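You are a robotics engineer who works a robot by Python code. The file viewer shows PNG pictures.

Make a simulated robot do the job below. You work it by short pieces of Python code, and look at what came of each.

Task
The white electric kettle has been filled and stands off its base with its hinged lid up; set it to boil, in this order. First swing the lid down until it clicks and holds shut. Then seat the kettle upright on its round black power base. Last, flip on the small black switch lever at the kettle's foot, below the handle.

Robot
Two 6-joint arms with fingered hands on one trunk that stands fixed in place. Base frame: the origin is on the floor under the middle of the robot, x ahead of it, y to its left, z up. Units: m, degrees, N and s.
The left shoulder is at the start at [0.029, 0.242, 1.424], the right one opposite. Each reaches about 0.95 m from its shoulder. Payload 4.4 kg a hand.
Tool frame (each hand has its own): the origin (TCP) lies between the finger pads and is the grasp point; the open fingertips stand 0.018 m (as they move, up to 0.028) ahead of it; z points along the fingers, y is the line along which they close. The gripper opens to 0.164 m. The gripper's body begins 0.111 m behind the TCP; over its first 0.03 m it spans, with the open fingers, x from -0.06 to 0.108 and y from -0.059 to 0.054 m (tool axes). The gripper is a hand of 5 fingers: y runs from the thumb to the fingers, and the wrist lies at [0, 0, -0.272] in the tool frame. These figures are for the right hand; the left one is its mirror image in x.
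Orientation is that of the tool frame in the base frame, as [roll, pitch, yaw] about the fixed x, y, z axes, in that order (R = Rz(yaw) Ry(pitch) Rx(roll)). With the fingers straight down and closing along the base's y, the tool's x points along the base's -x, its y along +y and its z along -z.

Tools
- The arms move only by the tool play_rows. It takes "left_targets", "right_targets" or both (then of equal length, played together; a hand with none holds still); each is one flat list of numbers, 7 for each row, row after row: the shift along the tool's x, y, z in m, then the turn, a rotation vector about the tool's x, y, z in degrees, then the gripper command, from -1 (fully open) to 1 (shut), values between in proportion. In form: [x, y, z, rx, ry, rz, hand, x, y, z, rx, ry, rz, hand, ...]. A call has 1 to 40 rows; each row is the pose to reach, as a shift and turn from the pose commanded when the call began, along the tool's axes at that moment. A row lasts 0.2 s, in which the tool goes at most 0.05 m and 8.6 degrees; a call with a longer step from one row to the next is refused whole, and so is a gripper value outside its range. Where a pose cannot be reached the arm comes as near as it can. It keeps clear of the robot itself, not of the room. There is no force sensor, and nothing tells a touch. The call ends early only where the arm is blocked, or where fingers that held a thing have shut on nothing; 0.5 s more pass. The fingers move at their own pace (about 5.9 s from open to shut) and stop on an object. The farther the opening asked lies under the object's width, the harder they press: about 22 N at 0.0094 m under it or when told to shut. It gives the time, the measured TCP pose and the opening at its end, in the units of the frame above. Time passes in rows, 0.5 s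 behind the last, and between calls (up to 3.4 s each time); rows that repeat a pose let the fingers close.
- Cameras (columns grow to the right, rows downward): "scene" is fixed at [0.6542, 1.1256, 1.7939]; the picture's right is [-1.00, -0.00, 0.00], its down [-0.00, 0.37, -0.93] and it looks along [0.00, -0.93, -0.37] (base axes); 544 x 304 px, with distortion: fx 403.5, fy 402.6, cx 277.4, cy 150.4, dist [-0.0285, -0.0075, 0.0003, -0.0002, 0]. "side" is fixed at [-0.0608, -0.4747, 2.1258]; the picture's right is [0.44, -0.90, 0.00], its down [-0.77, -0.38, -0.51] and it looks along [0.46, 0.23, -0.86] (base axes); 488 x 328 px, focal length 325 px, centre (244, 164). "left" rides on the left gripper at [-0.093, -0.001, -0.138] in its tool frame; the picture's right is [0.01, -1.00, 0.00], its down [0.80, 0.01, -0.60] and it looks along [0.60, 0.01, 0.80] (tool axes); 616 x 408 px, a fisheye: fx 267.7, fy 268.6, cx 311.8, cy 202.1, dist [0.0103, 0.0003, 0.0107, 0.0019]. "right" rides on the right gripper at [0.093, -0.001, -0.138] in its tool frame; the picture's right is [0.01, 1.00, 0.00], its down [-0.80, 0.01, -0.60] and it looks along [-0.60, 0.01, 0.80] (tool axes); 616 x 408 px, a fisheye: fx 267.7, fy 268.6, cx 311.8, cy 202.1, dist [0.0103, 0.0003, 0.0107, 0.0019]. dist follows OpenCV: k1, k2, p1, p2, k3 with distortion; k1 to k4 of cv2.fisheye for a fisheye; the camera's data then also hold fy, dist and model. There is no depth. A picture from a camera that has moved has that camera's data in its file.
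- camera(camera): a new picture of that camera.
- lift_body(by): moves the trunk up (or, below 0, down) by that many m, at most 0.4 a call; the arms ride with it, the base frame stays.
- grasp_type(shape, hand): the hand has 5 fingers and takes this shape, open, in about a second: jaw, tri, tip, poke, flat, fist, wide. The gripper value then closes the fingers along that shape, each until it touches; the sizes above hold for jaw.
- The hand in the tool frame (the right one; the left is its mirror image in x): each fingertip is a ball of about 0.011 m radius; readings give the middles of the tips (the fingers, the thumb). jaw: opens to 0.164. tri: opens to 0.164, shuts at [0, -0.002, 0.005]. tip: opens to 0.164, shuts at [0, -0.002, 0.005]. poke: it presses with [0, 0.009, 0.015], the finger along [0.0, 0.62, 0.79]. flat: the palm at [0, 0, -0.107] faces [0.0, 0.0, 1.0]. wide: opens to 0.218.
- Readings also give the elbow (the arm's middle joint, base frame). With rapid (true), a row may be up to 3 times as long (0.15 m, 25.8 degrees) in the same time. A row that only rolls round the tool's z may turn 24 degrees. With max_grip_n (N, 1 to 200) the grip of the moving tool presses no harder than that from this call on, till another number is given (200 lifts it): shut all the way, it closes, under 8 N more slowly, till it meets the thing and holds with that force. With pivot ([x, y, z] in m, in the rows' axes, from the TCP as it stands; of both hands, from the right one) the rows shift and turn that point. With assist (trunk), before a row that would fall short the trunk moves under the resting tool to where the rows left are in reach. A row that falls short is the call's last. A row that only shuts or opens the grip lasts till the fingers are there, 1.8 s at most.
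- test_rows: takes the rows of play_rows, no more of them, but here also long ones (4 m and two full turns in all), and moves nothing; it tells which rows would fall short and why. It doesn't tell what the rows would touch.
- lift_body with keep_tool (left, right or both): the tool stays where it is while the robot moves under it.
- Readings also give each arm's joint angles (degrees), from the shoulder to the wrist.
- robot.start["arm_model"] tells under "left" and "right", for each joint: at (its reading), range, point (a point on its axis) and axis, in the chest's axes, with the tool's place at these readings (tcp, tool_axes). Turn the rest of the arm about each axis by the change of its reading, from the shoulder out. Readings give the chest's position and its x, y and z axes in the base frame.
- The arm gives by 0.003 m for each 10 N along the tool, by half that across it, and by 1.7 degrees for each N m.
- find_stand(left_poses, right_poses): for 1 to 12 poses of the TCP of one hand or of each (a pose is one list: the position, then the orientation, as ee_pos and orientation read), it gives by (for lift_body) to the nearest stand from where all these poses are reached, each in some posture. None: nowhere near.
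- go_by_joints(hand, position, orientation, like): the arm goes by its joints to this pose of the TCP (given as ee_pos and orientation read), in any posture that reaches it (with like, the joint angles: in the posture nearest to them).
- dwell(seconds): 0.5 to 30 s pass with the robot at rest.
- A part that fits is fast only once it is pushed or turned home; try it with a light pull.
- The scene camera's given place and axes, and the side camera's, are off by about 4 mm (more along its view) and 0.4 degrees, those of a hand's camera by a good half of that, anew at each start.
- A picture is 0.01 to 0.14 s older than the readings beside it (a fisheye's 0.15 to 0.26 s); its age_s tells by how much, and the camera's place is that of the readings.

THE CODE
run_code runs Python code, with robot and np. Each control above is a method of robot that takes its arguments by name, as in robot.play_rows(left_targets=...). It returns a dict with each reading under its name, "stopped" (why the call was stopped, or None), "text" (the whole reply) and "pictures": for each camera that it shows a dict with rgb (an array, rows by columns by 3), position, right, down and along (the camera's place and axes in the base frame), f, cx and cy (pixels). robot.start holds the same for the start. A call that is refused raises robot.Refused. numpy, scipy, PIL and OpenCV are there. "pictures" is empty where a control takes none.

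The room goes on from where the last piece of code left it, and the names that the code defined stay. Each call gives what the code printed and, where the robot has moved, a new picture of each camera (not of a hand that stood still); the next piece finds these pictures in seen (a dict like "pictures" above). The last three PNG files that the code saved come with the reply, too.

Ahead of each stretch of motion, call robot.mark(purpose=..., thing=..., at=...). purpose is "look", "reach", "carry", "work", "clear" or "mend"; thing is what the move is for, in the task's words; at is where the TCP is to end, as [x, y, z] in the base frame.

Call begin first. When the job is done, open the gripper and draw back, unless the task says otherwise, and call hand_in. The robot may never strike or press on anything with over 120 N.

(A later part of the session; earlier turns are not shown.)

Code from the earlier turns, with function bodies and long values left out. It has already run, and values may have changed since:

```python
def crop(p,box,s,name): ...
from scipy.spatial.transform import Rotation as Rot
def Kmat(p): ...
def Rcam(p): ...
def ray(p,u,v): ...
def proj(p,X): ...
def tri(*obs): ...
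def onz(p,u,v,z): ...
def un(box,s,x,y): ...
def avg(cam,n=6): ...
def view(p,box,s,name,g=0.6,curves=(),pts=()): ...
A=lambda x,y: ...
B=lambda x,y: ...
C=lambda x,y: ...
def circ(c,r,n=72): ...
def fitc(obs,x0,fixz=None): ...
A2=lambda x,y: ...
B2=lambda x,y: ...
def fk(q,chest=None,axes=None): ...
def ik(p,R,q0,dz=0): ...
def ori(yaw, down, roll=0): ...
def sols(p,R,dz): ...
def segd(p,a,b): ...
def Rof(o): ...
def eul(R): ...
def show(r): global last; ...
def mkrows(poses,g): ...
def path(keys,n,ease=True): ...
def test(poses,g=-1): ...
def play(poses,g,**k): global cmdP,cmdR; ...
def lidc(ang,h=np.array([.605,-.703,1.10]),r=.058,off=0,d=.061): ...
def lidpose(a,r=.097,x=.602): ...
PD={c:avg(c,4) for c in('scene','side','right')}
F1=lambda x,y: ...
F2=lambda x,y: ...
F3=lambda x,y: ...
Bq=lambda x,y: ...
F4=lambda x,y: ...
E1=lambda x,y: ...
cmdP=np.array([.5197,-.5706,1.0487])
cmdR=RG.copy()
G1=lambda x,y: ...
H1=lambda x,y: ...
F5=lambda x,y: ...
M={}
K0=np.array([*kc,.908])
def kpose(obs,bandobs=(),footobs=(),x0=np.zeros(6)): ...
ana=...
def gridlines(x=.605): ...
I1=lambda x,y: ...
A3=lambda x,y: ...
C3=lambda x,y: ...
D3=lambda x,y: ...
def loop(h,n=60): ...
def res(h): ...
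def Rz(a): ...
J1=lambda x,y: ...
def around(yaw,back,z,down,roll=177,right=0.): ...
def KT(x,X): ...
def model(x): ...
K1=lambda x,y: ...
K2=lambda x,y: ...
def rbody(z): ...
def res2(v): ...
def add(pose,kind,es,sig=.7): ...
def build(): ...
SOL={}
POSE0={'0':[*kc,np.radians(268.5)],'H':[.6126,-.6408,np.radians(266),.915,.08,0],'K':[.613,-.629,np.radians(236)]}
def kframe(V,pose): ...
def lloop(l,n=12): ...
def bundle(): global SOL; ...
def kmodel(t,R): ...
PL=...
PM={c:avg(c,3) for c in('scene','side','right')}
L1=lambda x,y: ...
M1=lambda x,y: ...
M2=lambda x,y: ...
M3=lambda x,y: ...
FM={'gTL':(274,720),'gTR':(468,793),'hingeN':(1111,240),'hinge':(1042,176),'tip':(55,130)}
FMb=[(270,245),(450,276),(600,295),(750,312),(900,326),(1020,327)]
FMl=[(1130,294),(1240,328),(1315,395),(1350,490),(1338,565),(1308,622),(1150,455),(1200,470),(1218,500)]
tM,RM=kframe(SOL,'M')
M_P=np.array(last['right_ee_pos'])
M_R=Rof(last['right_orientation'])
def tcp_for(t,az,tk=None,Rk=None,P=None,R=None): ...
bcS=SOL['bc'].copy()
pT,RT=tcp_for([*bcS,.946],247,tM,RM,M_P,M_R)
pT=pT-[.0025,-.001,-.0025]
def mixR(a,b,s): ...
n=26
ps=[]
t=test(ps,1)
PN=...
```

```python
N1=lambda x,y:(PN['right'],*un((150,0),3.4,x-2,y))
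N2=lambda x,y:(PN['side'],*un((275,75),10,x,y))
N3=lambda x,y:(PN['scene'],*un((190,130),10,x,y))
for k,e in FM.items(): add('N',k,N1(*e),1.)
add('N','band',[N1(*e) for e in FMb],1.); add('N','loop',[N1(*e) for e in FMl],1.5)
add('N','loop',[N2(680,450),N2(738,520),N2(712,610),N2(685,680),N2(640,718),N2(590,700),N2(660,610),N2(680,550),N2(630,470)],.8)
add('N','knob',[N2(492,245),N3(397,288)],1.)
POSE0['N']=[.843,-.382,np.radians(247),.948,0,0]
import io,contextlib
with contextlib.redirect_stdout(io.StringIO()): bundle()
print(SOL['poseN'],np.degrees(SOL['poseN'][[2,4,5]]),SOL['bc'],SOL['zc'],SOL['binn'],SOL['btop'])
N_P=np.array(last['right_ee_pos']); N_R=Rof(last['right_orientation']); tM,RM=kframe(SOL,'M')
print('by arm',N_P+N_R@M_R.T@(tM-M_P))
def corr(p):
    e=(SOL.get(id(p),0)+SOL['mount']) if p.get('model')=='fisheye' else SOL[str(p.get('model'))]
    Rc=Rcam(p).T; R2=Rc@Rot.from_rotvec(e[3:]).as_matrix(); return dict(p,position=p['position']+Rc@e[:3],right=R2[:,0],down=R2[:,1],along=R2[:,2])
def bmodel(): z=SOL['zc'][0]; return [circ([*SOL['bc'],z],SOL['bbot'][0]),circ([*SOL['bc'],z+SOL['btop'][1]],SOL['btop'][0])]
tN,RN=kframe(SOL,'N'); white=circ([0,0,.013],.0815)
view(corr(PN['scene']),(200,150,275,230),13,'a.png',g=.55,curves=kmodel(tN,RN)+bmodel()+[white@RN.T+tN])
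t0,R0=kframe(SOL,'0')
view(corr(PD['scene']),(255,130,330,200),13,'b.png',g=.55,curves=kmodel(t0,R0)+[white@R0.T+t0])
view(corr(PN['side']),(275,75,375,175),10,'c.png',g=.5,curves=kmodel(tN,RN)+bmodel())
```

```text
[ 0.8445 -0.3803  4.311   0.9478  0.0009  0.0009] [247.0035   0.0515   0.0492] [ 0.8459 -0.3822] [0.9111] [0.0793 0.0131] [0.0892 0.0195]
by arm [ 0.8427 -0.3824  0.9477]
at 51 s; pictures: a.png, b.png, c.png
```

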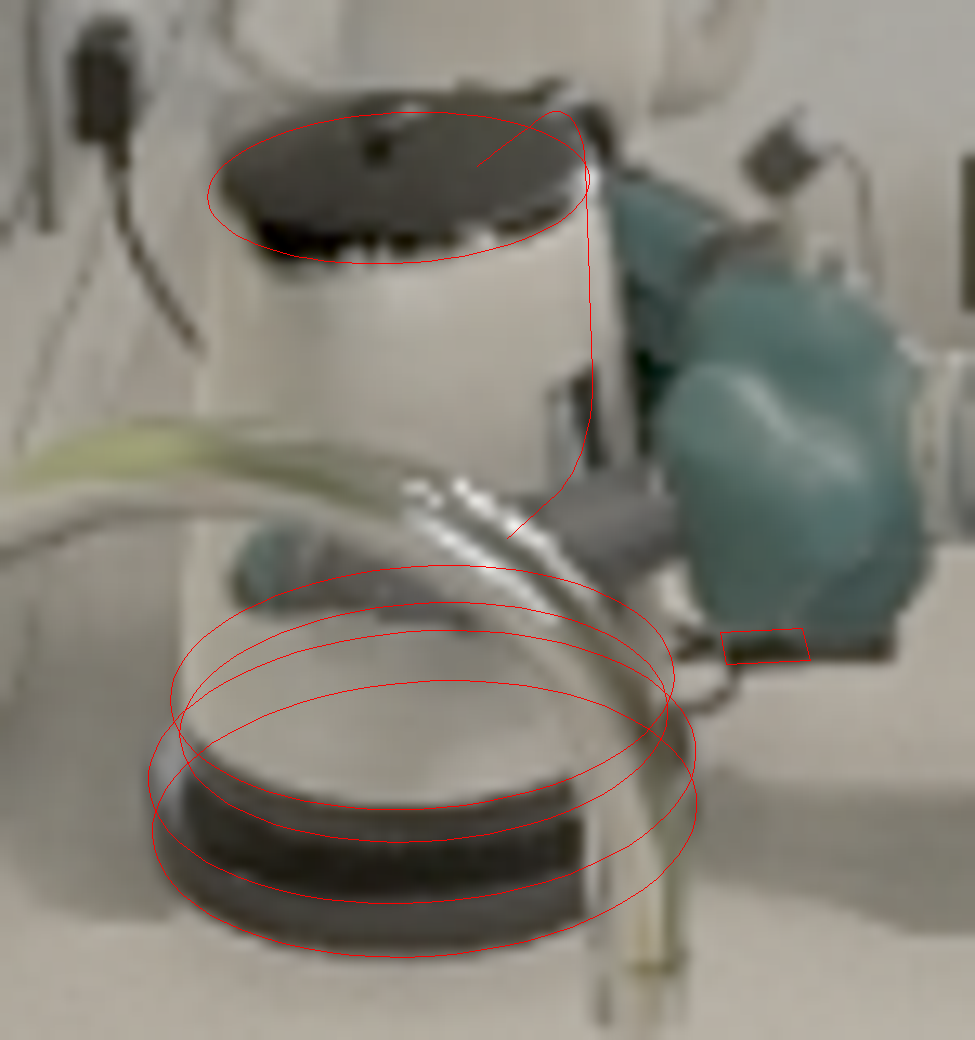

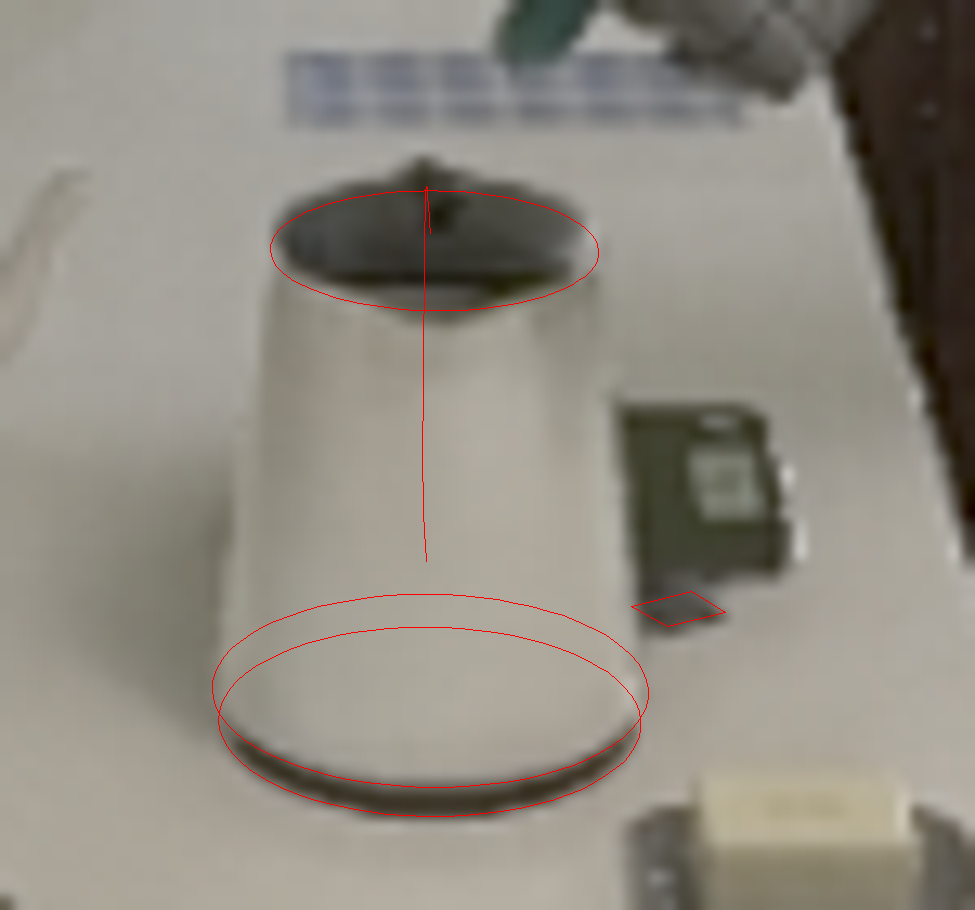

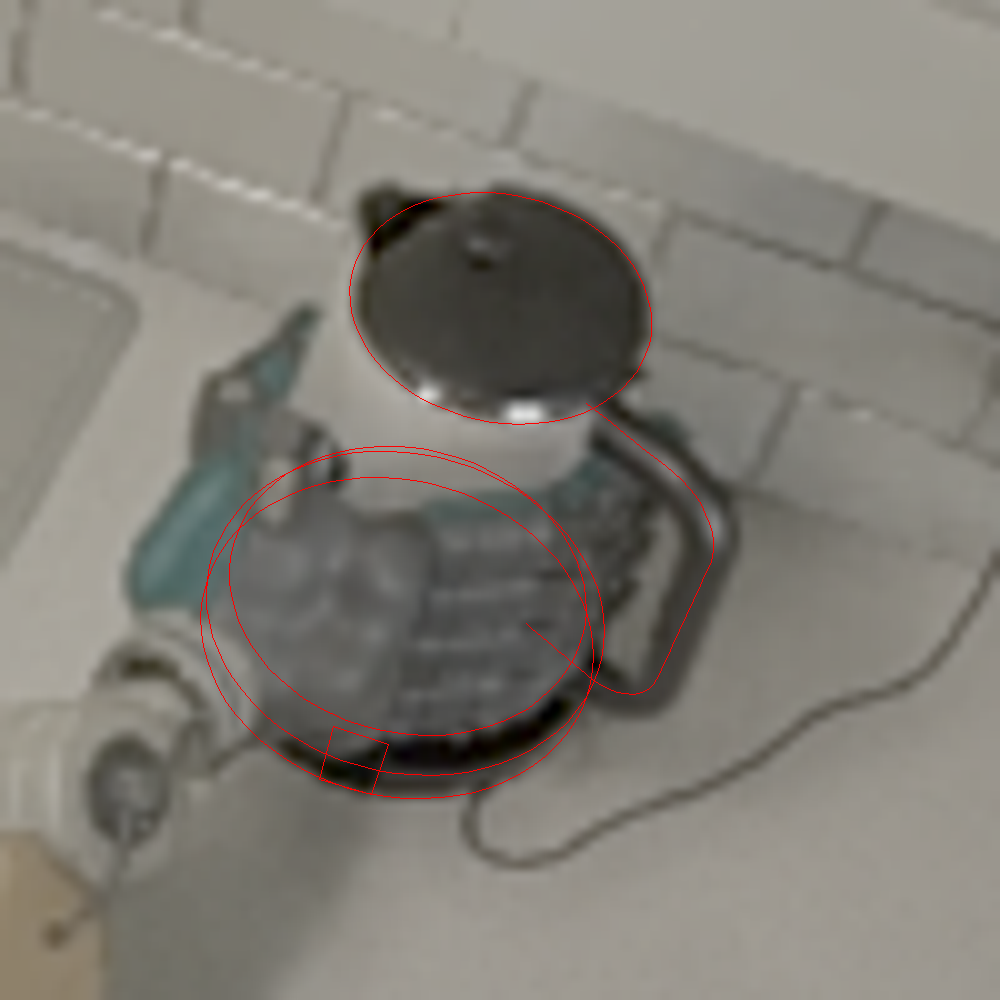

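```python
pS=cmdP+[.0022,-.0012,0]; pS[2]=1.0235
ps=path([(np.array([pS[0],pS[1],1.040]),cmdR),(pS,cmdR)],9)
robot.mark(purpose='carry',thing='white electric kettle',at=pS.tolist())
r=play(ps,1)
PO={c:avg(c,4) for c in('scene','side','right')}
tS=np.array([*SOL['bc'],.9242])
ana(PN['right'],PO['right'],'a.png')
view(corr(PO['scene']),(200,150,275,230),13,'b.png',g=.55,curves=kmodel(tS,RN)[1:]+bmodel()[:1]+[white@RN.T+tS])
view(corr(PO['side']),(275,75,375,175),10,'c.png',g=.5,curves=kmodel(tS,RN)+bmodel()[:1])
```

```text
stopped None
clock 53.0
right_ee_pos [0.8528, -0.384, 1.0289]
right_orientation [145.7, -81.9, 18.9]
right_grip_width 0.1417
right_fingertips [[0.0434, 0.0803, 0.0073], [0.0143, 0.0793, 0.0066], [-0.0144, 0.0799, 0.0072], [-0.0433, 0.0806, 0.0067], [0.0003, -0.0801, 0.0051]]
right_joint angles [34.8, 16.8, 0.0, 65.1, -34.3, -24.3, 136.5]
chest position [0.0085, 0.0008, 1.3017]
err [ 0.0014 -0.0004  0.0054] [ 0.088  -0.035   0.2281]
at 53 s; pictures: scene, right, side, a.png, b.png, c.png
```

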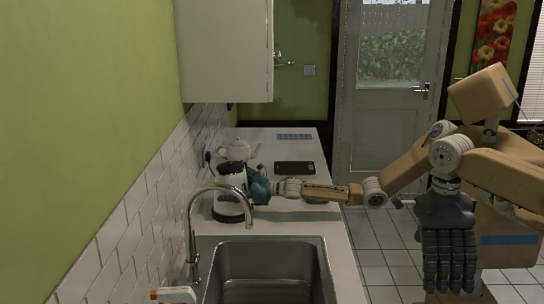

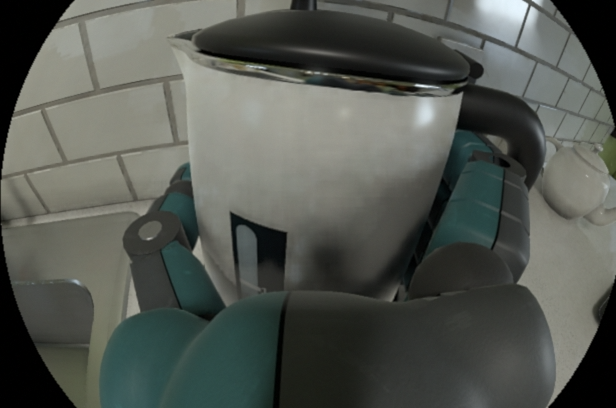

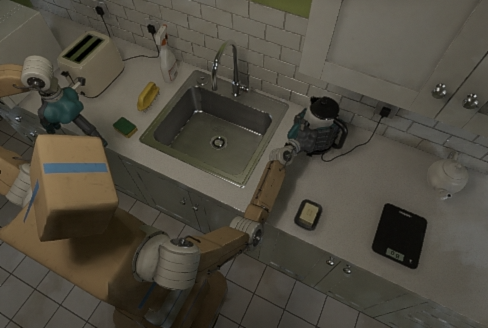

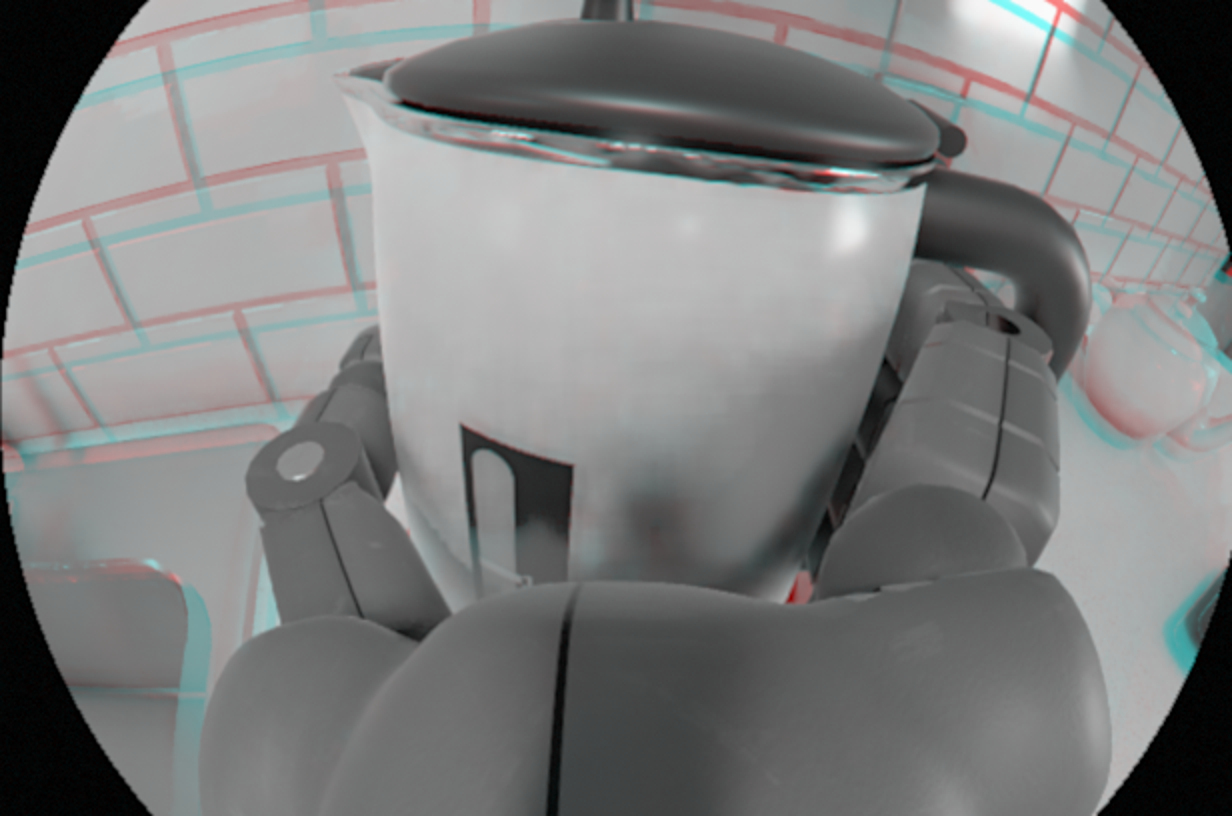

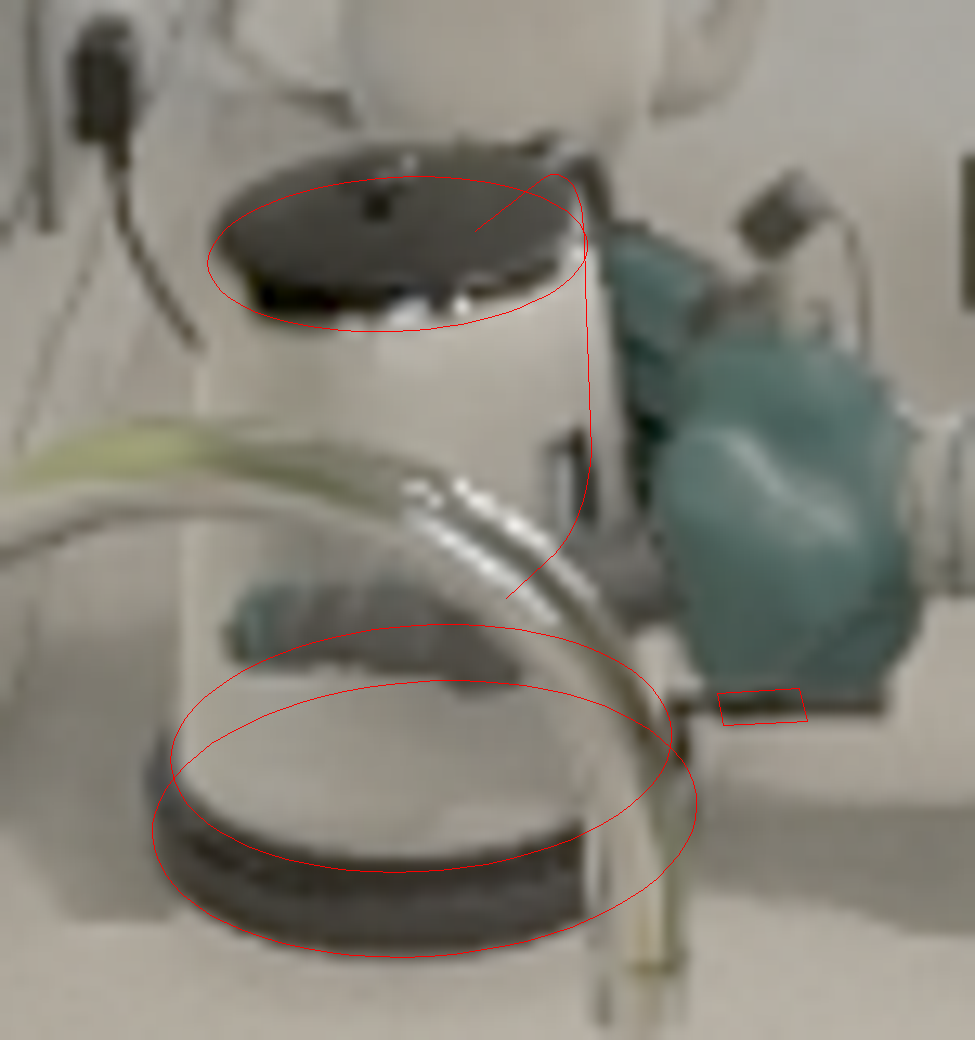

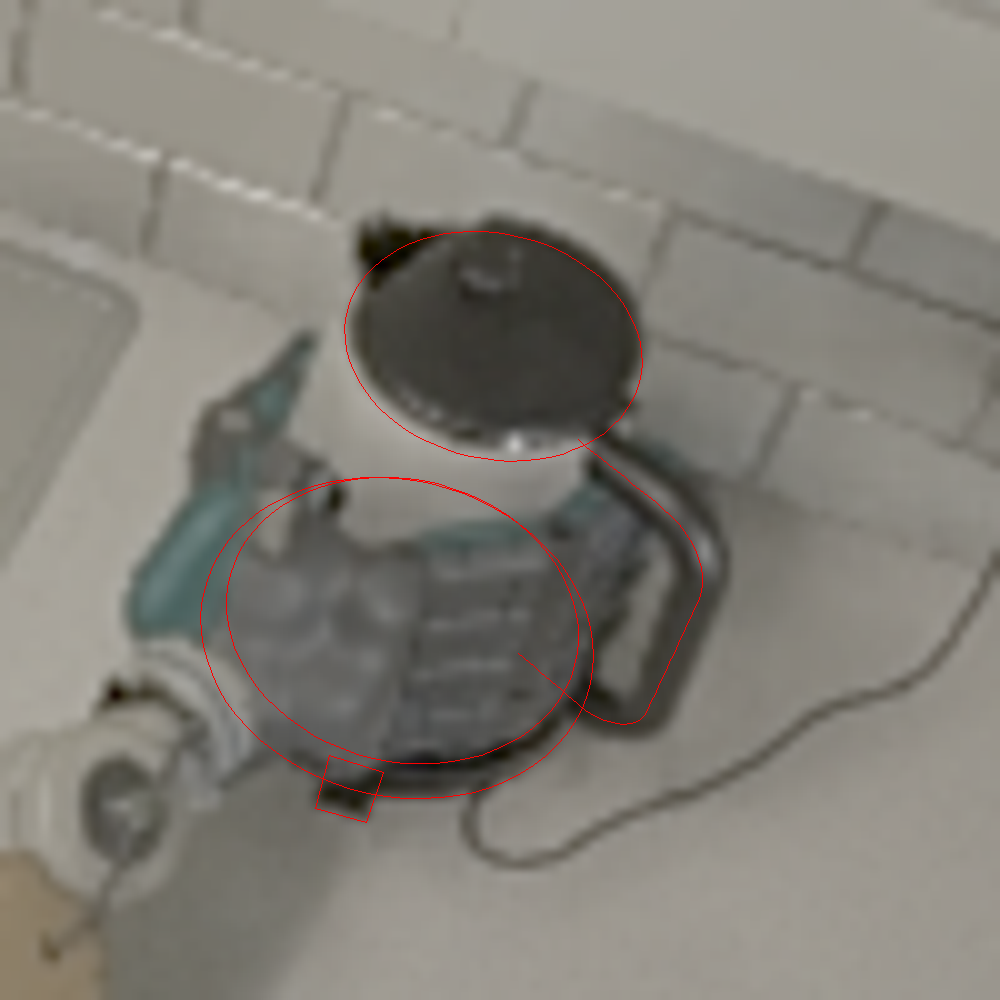

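```python
zt=cmdR[:,2].copy(); p0=cmdP+[0,0,-.001]
keys=[(p0-.03*zt,cmdR.copy()),(p0-.06*zt,cmdR.copy()),(np.array([.712,-.362,1.04]),ori(-10,24,178))]
ps=[(cmdP.copy(),cmdR.copy())]*3+path(keys,13)
t=test(ps,-.5)
if 'every row is in reach' in t:
    robot.mark(purpose='clear',thing='white electric kettle',at=ps[-1][0].tolist())
    r=play(ps,-.5)
    PP={c:avg(c,4) for c in('scene','side','right')}
    tS=np.array([*SOL['bc'],.9272])
    view(corr(PP['right']),(180,0,460,300),4,'a.png',g=.5,curves=kmodel(tS,RN)+bmodel())
    view(PP['right'],(200,130,400,260),7,'b.png',g=.45)
    view(corr(PP['scene']),(200,150,275,230),13,'c.png',g=.55)
```

```text
every row is in reach
right fingertips at the last pose, as now bent (base frame): [[0.723, -0.444, 1.078], [0.712, -0.443, 1.052], [0.7, -0.442, 1.026], [0.688, -0.441, 1.0], [0.73, -0.284, 1.035]]
stopped None
clock 58.2
right_ee_pos [0.7124, -0.3619, 1.0399]
right_orientation [175.6, -65.9, -5.4]
right_grip_width 0.1638
right_fingertips [[0.0431, 0.0923, 0.0075], [0.0146, 0.093, 0.0065], [-0.0141, 0.0921, 0.0072], [-0.0428, 0.093, 0.0072], [0.0002, -0.0964, 0.0031]]
right_joint angles [19.6, 23.0, 0.0, 104.7, 2.2, -59.5, 111.0]
chest position [0.0083, 0.001, 1.3022]
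err [ 0.0004  0.0001 -0.0001] [ 0.0353  0.0186 -0.2323]
at 58 s; pictures: scene, right, side, a.png, b.png, c.png
```

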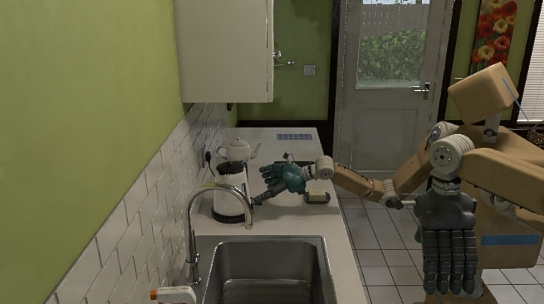

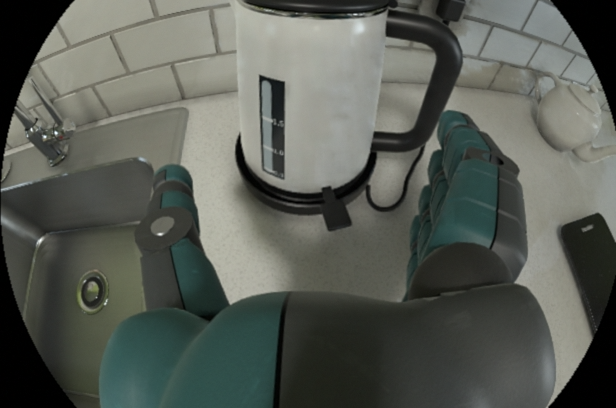

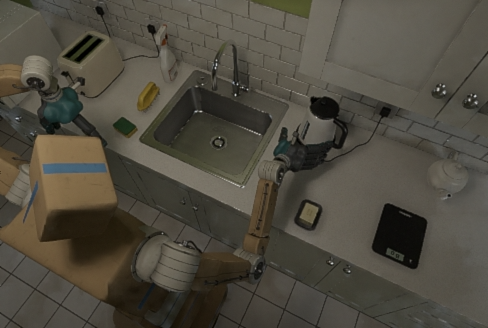

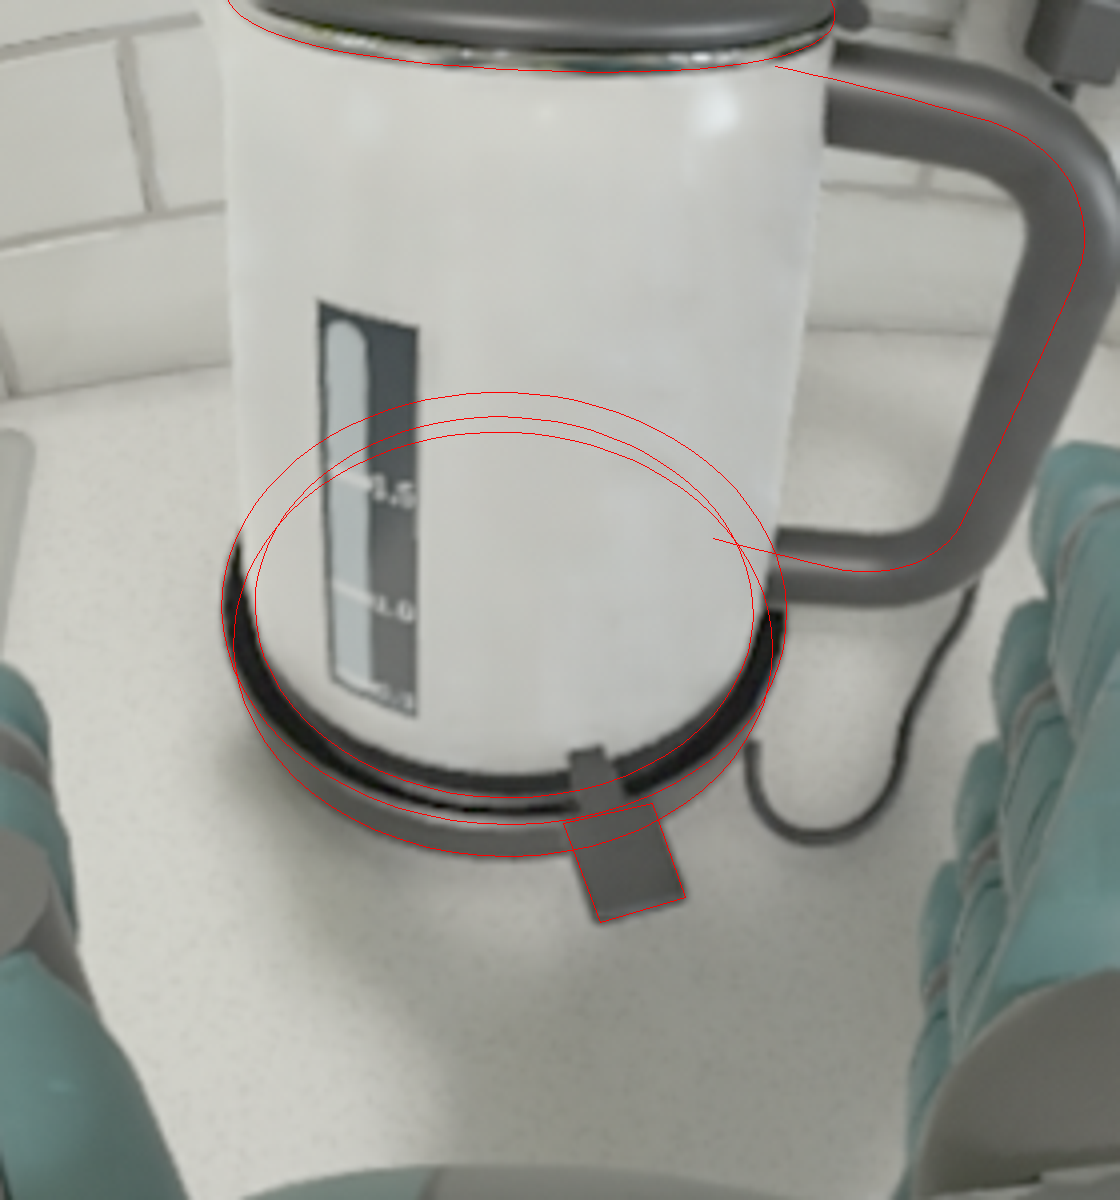

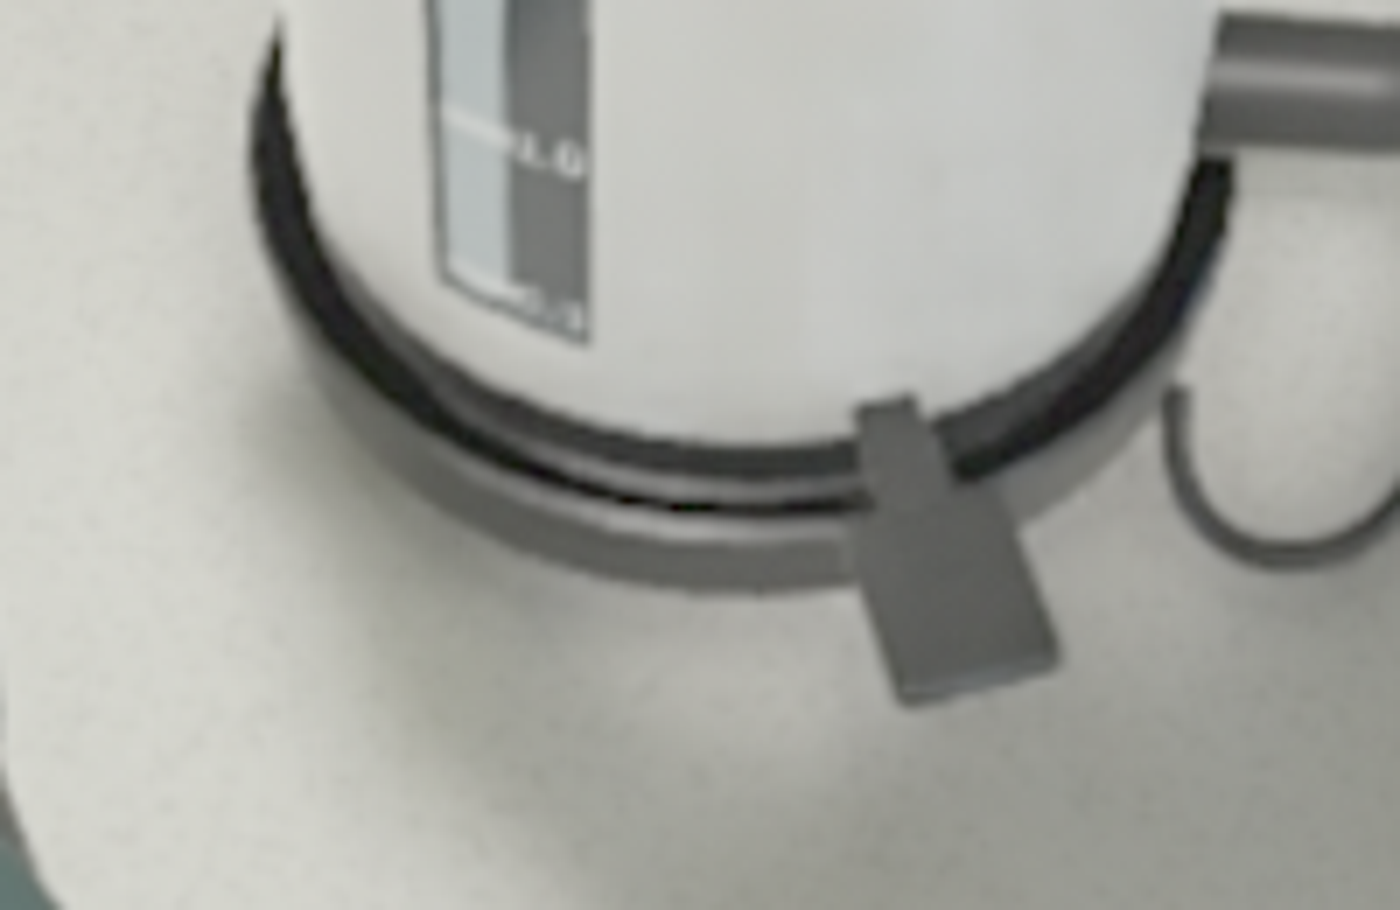

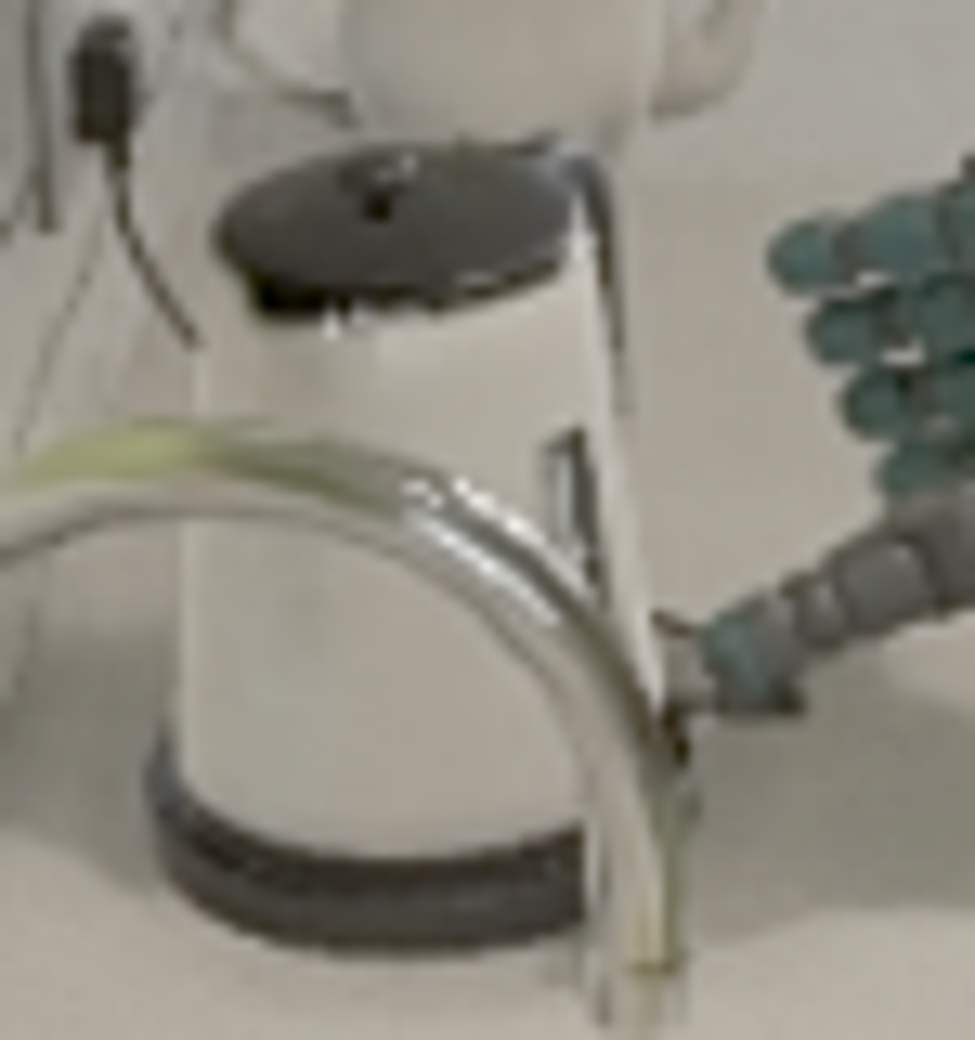

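```python
pad=np.mean([SOL[k] for k in('sNO','sFO','sFI','sNI')],0)@RN.T+tS; pad[2]+=.001; print(pad)
RS=ori(3,52,180)
def tipat(h,out=.002): return pad+[-out,0,.011+h]-.004*RS[:,2]
keys=[(tipat(.05,.012),ori(0,45,180)),(tipat(.012),RS)]
ps=path(keys,12); t=test(ps+[(tipat(-.02),RS)],-1)
if 'every row is in reach' in t:
    robot.mark(purpose='reach',thing='black switch lever',at=tipat(0).tolist())
    robot.grasp_type(shape='poke',hand='right')
    r=play(ps,-1)
    PQ={c:avg(c,4) for c in('scene','side','right')}
    view(corr(PQ['right']),(130,0,560,300),3,'a.png',g=.5,curves=kmodel(tS,RN))
    view(corr(PQ['scene']),(230,175,290,230),17,'b.png',g=.55,curves=kmodel(tS,RN)[3:])
```

```text
[ 0.7353 -0.3951  0.9474]
every row is in reach
right fingertips at the last pose, as now bent (base frame): [[0.774, -0.486, 0.962], [0.751, -0.488, 0.944], [0.729, -0.489, 0.926], [0.707, -0.49, 0.909], [0.729, -0.3, 0.937]]
stopped None
clock 62.9
right_ee_pos [0.7315, -0.3962, 0.9724]
right_orientation [-179.9, -38.4, 2.9]
right_grip_width 0.0001
right_fingertips [[0.0431, 0.0084, -0.032], [0.0142, 0.0085, -0.0322], [-0.0145, 0.009, -0.0326], [-0.0433, 0.0092, -0.0319], [0.0003, -0.0002, 0.0048]]
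right_joint angles [34.1, 33.7, 0.0, 80.2, 32.7, -75.3, 91.8]
chest position [0.009, 0.0006, 1.3027]
err [ 0.0007 -0.001  -0.0011] [ 0.0991 -0.3954 -0.0382]
at 63 s; pictures: scene, right, side, a.png, b.png
```

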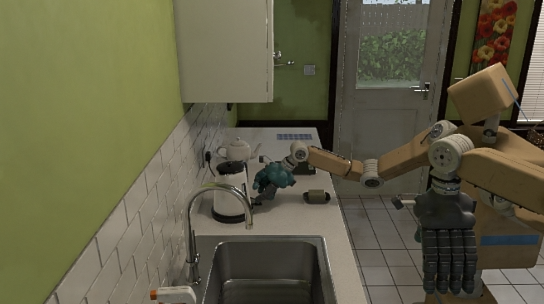

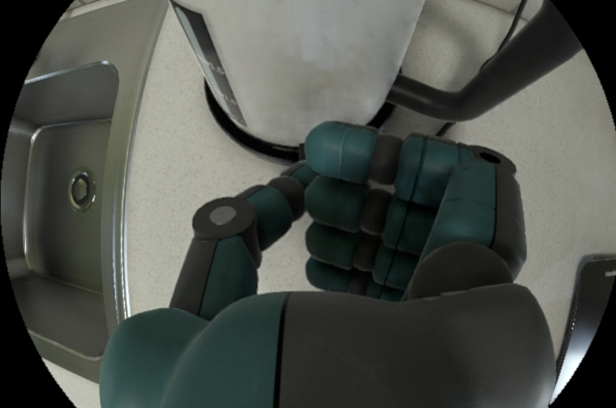

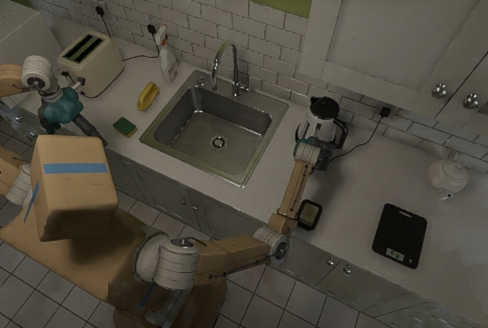

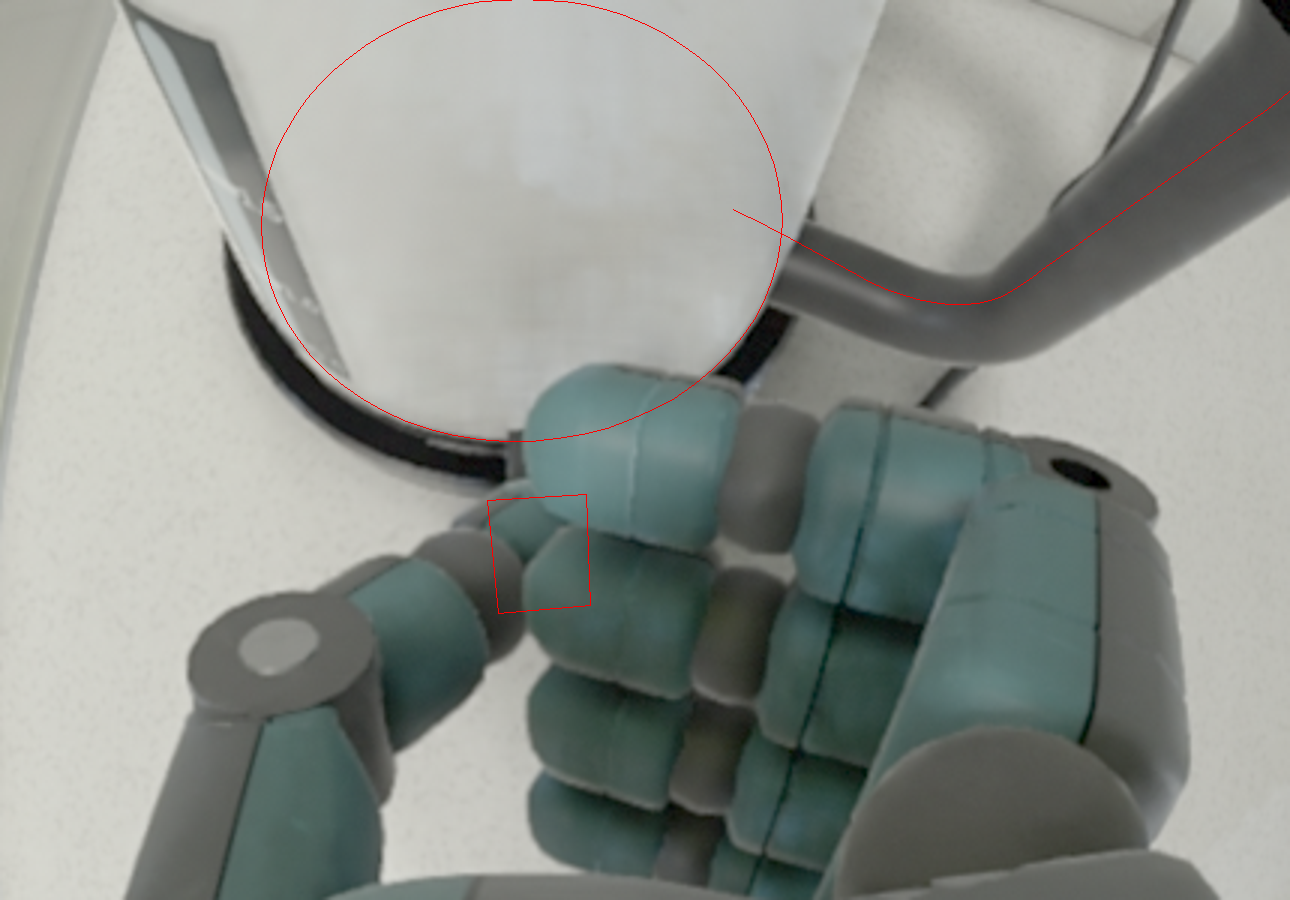

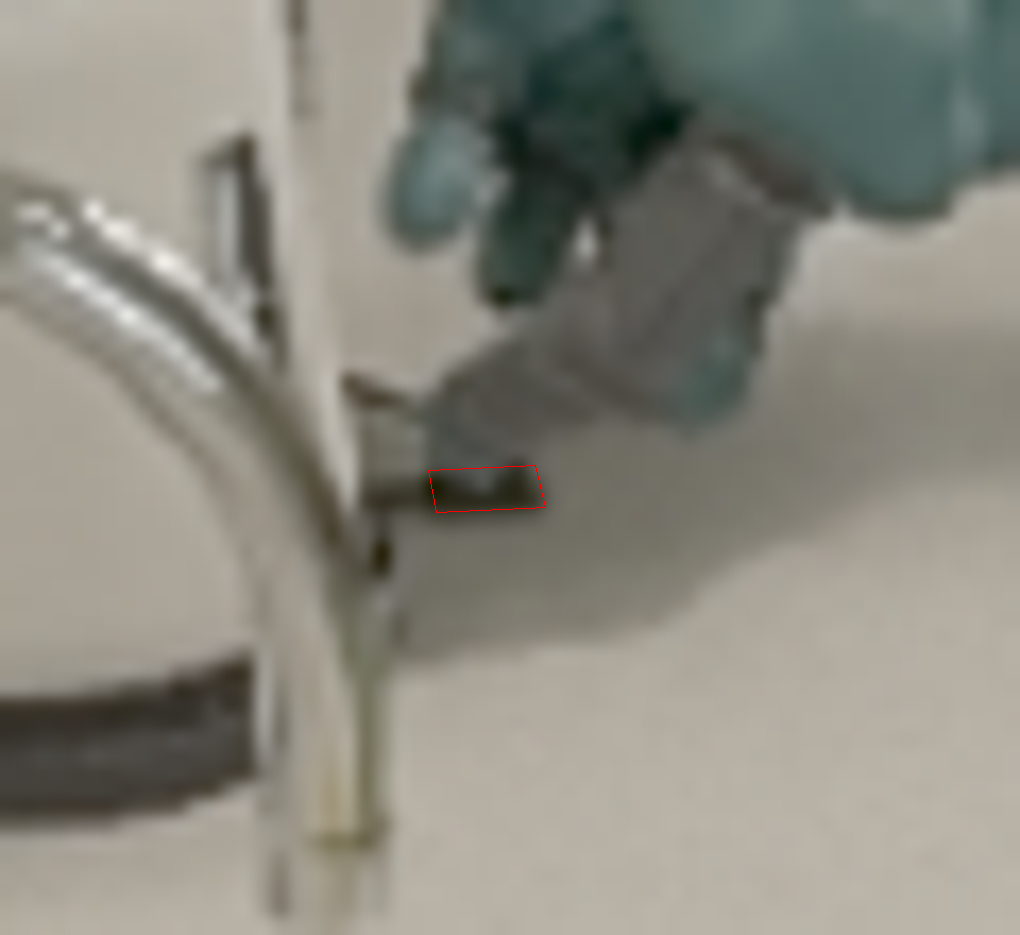

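```python
ps=path([(tipat(-.007,.003),RS)],6)
robot.mark(purpose='work',thing='black switch lever',at=tipat(-.012,.003).tolist())
r=play(ps,-1)
PR={c:avg(c,4) for c in('scene','side','right')}
view(corr(PR['right']),(130,0,560,300),3,'a.png',g=.5,curves=kmodel(tS,RN))
view(corr(PR['scene']),(230,175,290,230),17,'b.png',g=.55,curves=kmodel(tS,RN)[3:])
```

```text
stopped None
clock 64.5
right_ee_pos [0.7295, -0.3936, 0.9626]
right_orientation [-180.0, -38.3, 3.2]
right_grip_width 0.0001
right_fingertips [[0.0431, 0.0084, -0.032], [0.0142, 0.0085, -0.0322], [-0.0145, 0.009, -0.0326], [-0.0433, 0.0092, -0.0319], [-0.0004, 0.0015, 0.003]]
right_joint angles [33.6, 32.9, 0.0, 79.1, 32.2, -73.9, 91.0]
chest position [0.0054, 0.0023, 1.3012]
err [-0.0003  0.0016  0.0081] [ 0.0162 -0.2996  0.2   ]
at 64 s; pictures: scene, right, side, a.png, b.png
```

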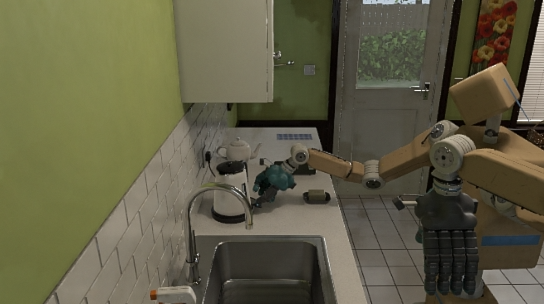

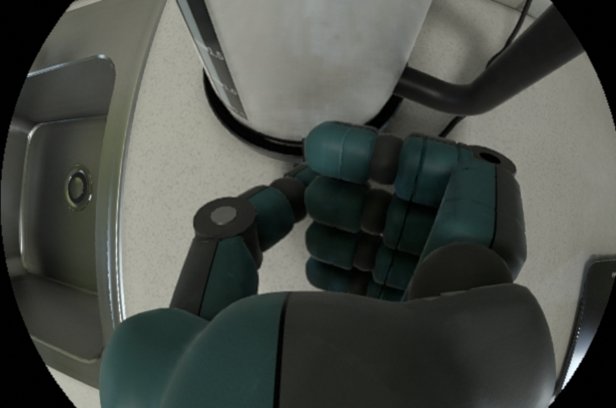

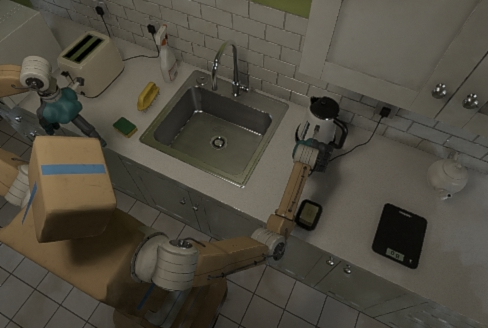

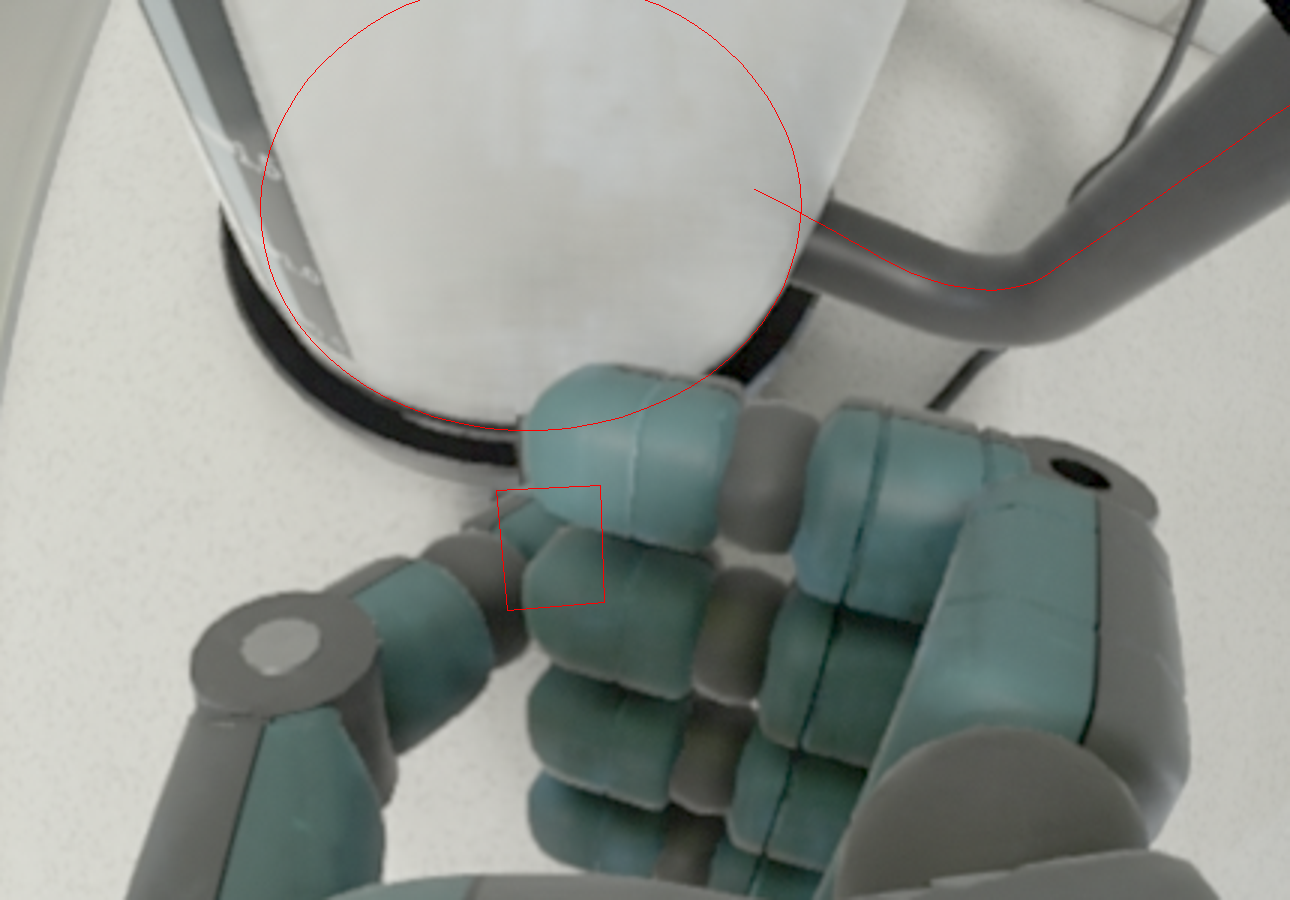

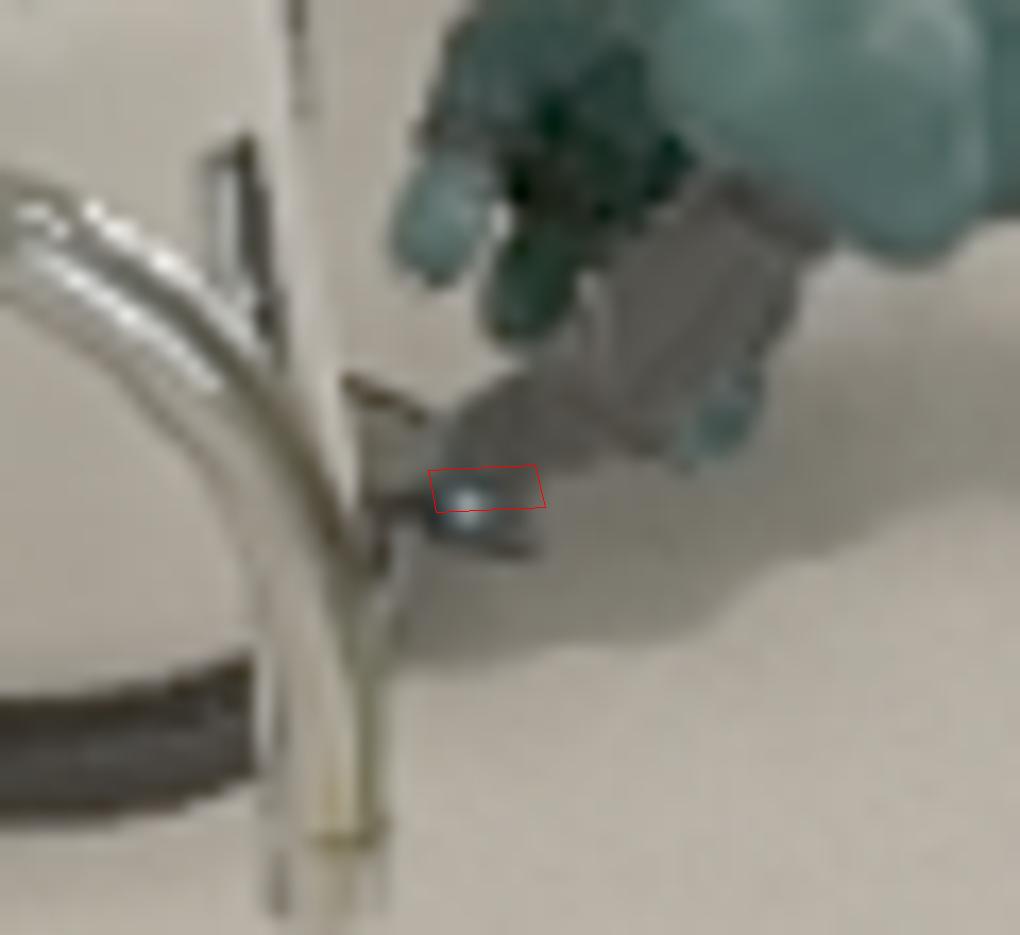

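```python
ps=path([(tipat(.015,.004),RS),(tipat(.04,.025),ori(2,48,180))],6)
robot.mark(purpose='clear',thing='black switch lever',at=[.58,-.38,1.08])
r=play(ps,-1)
PS={c:avg(c,4) for c in('scene','side','right')}
view(corr(PS['right']),(200,40,420,220),6,'a.png',g=.5,curves=kmodel(tS,RN)[3:])
view(corr(PS['scene']),(230,175,290,230),17,'b.png',g=.55,curves=kmodel(tS,RN)[3:])
```

```text
stopped None
clock 66.1
right_ee_pos [0.7077, -0.3955, 1.0008]
right_orientation [180.0, -41.9, 1.9]
right_grip_width 0.0001
right_fingertips [[0.0431, 0.0084, -0.032], [0.0142, 0.0085, -0.0322], [-0.0145, 0.009, -0.0326], [-0.0433, 0.0092, -0.0319], [-0.0004, -0.0004, 0.0033]]
right_joint angles [29.5, 36.5, 0.0, 90.6, 33.3, -76.2, 97.3]
chest position [0.0076, 0.0002, 1.3017]
err [-0.0001 -0.0003 -0.0007] [-0.0034  0.0999 -0.1   ]
at 66 s; pictures: scene, right, side, a.png, b.png
```

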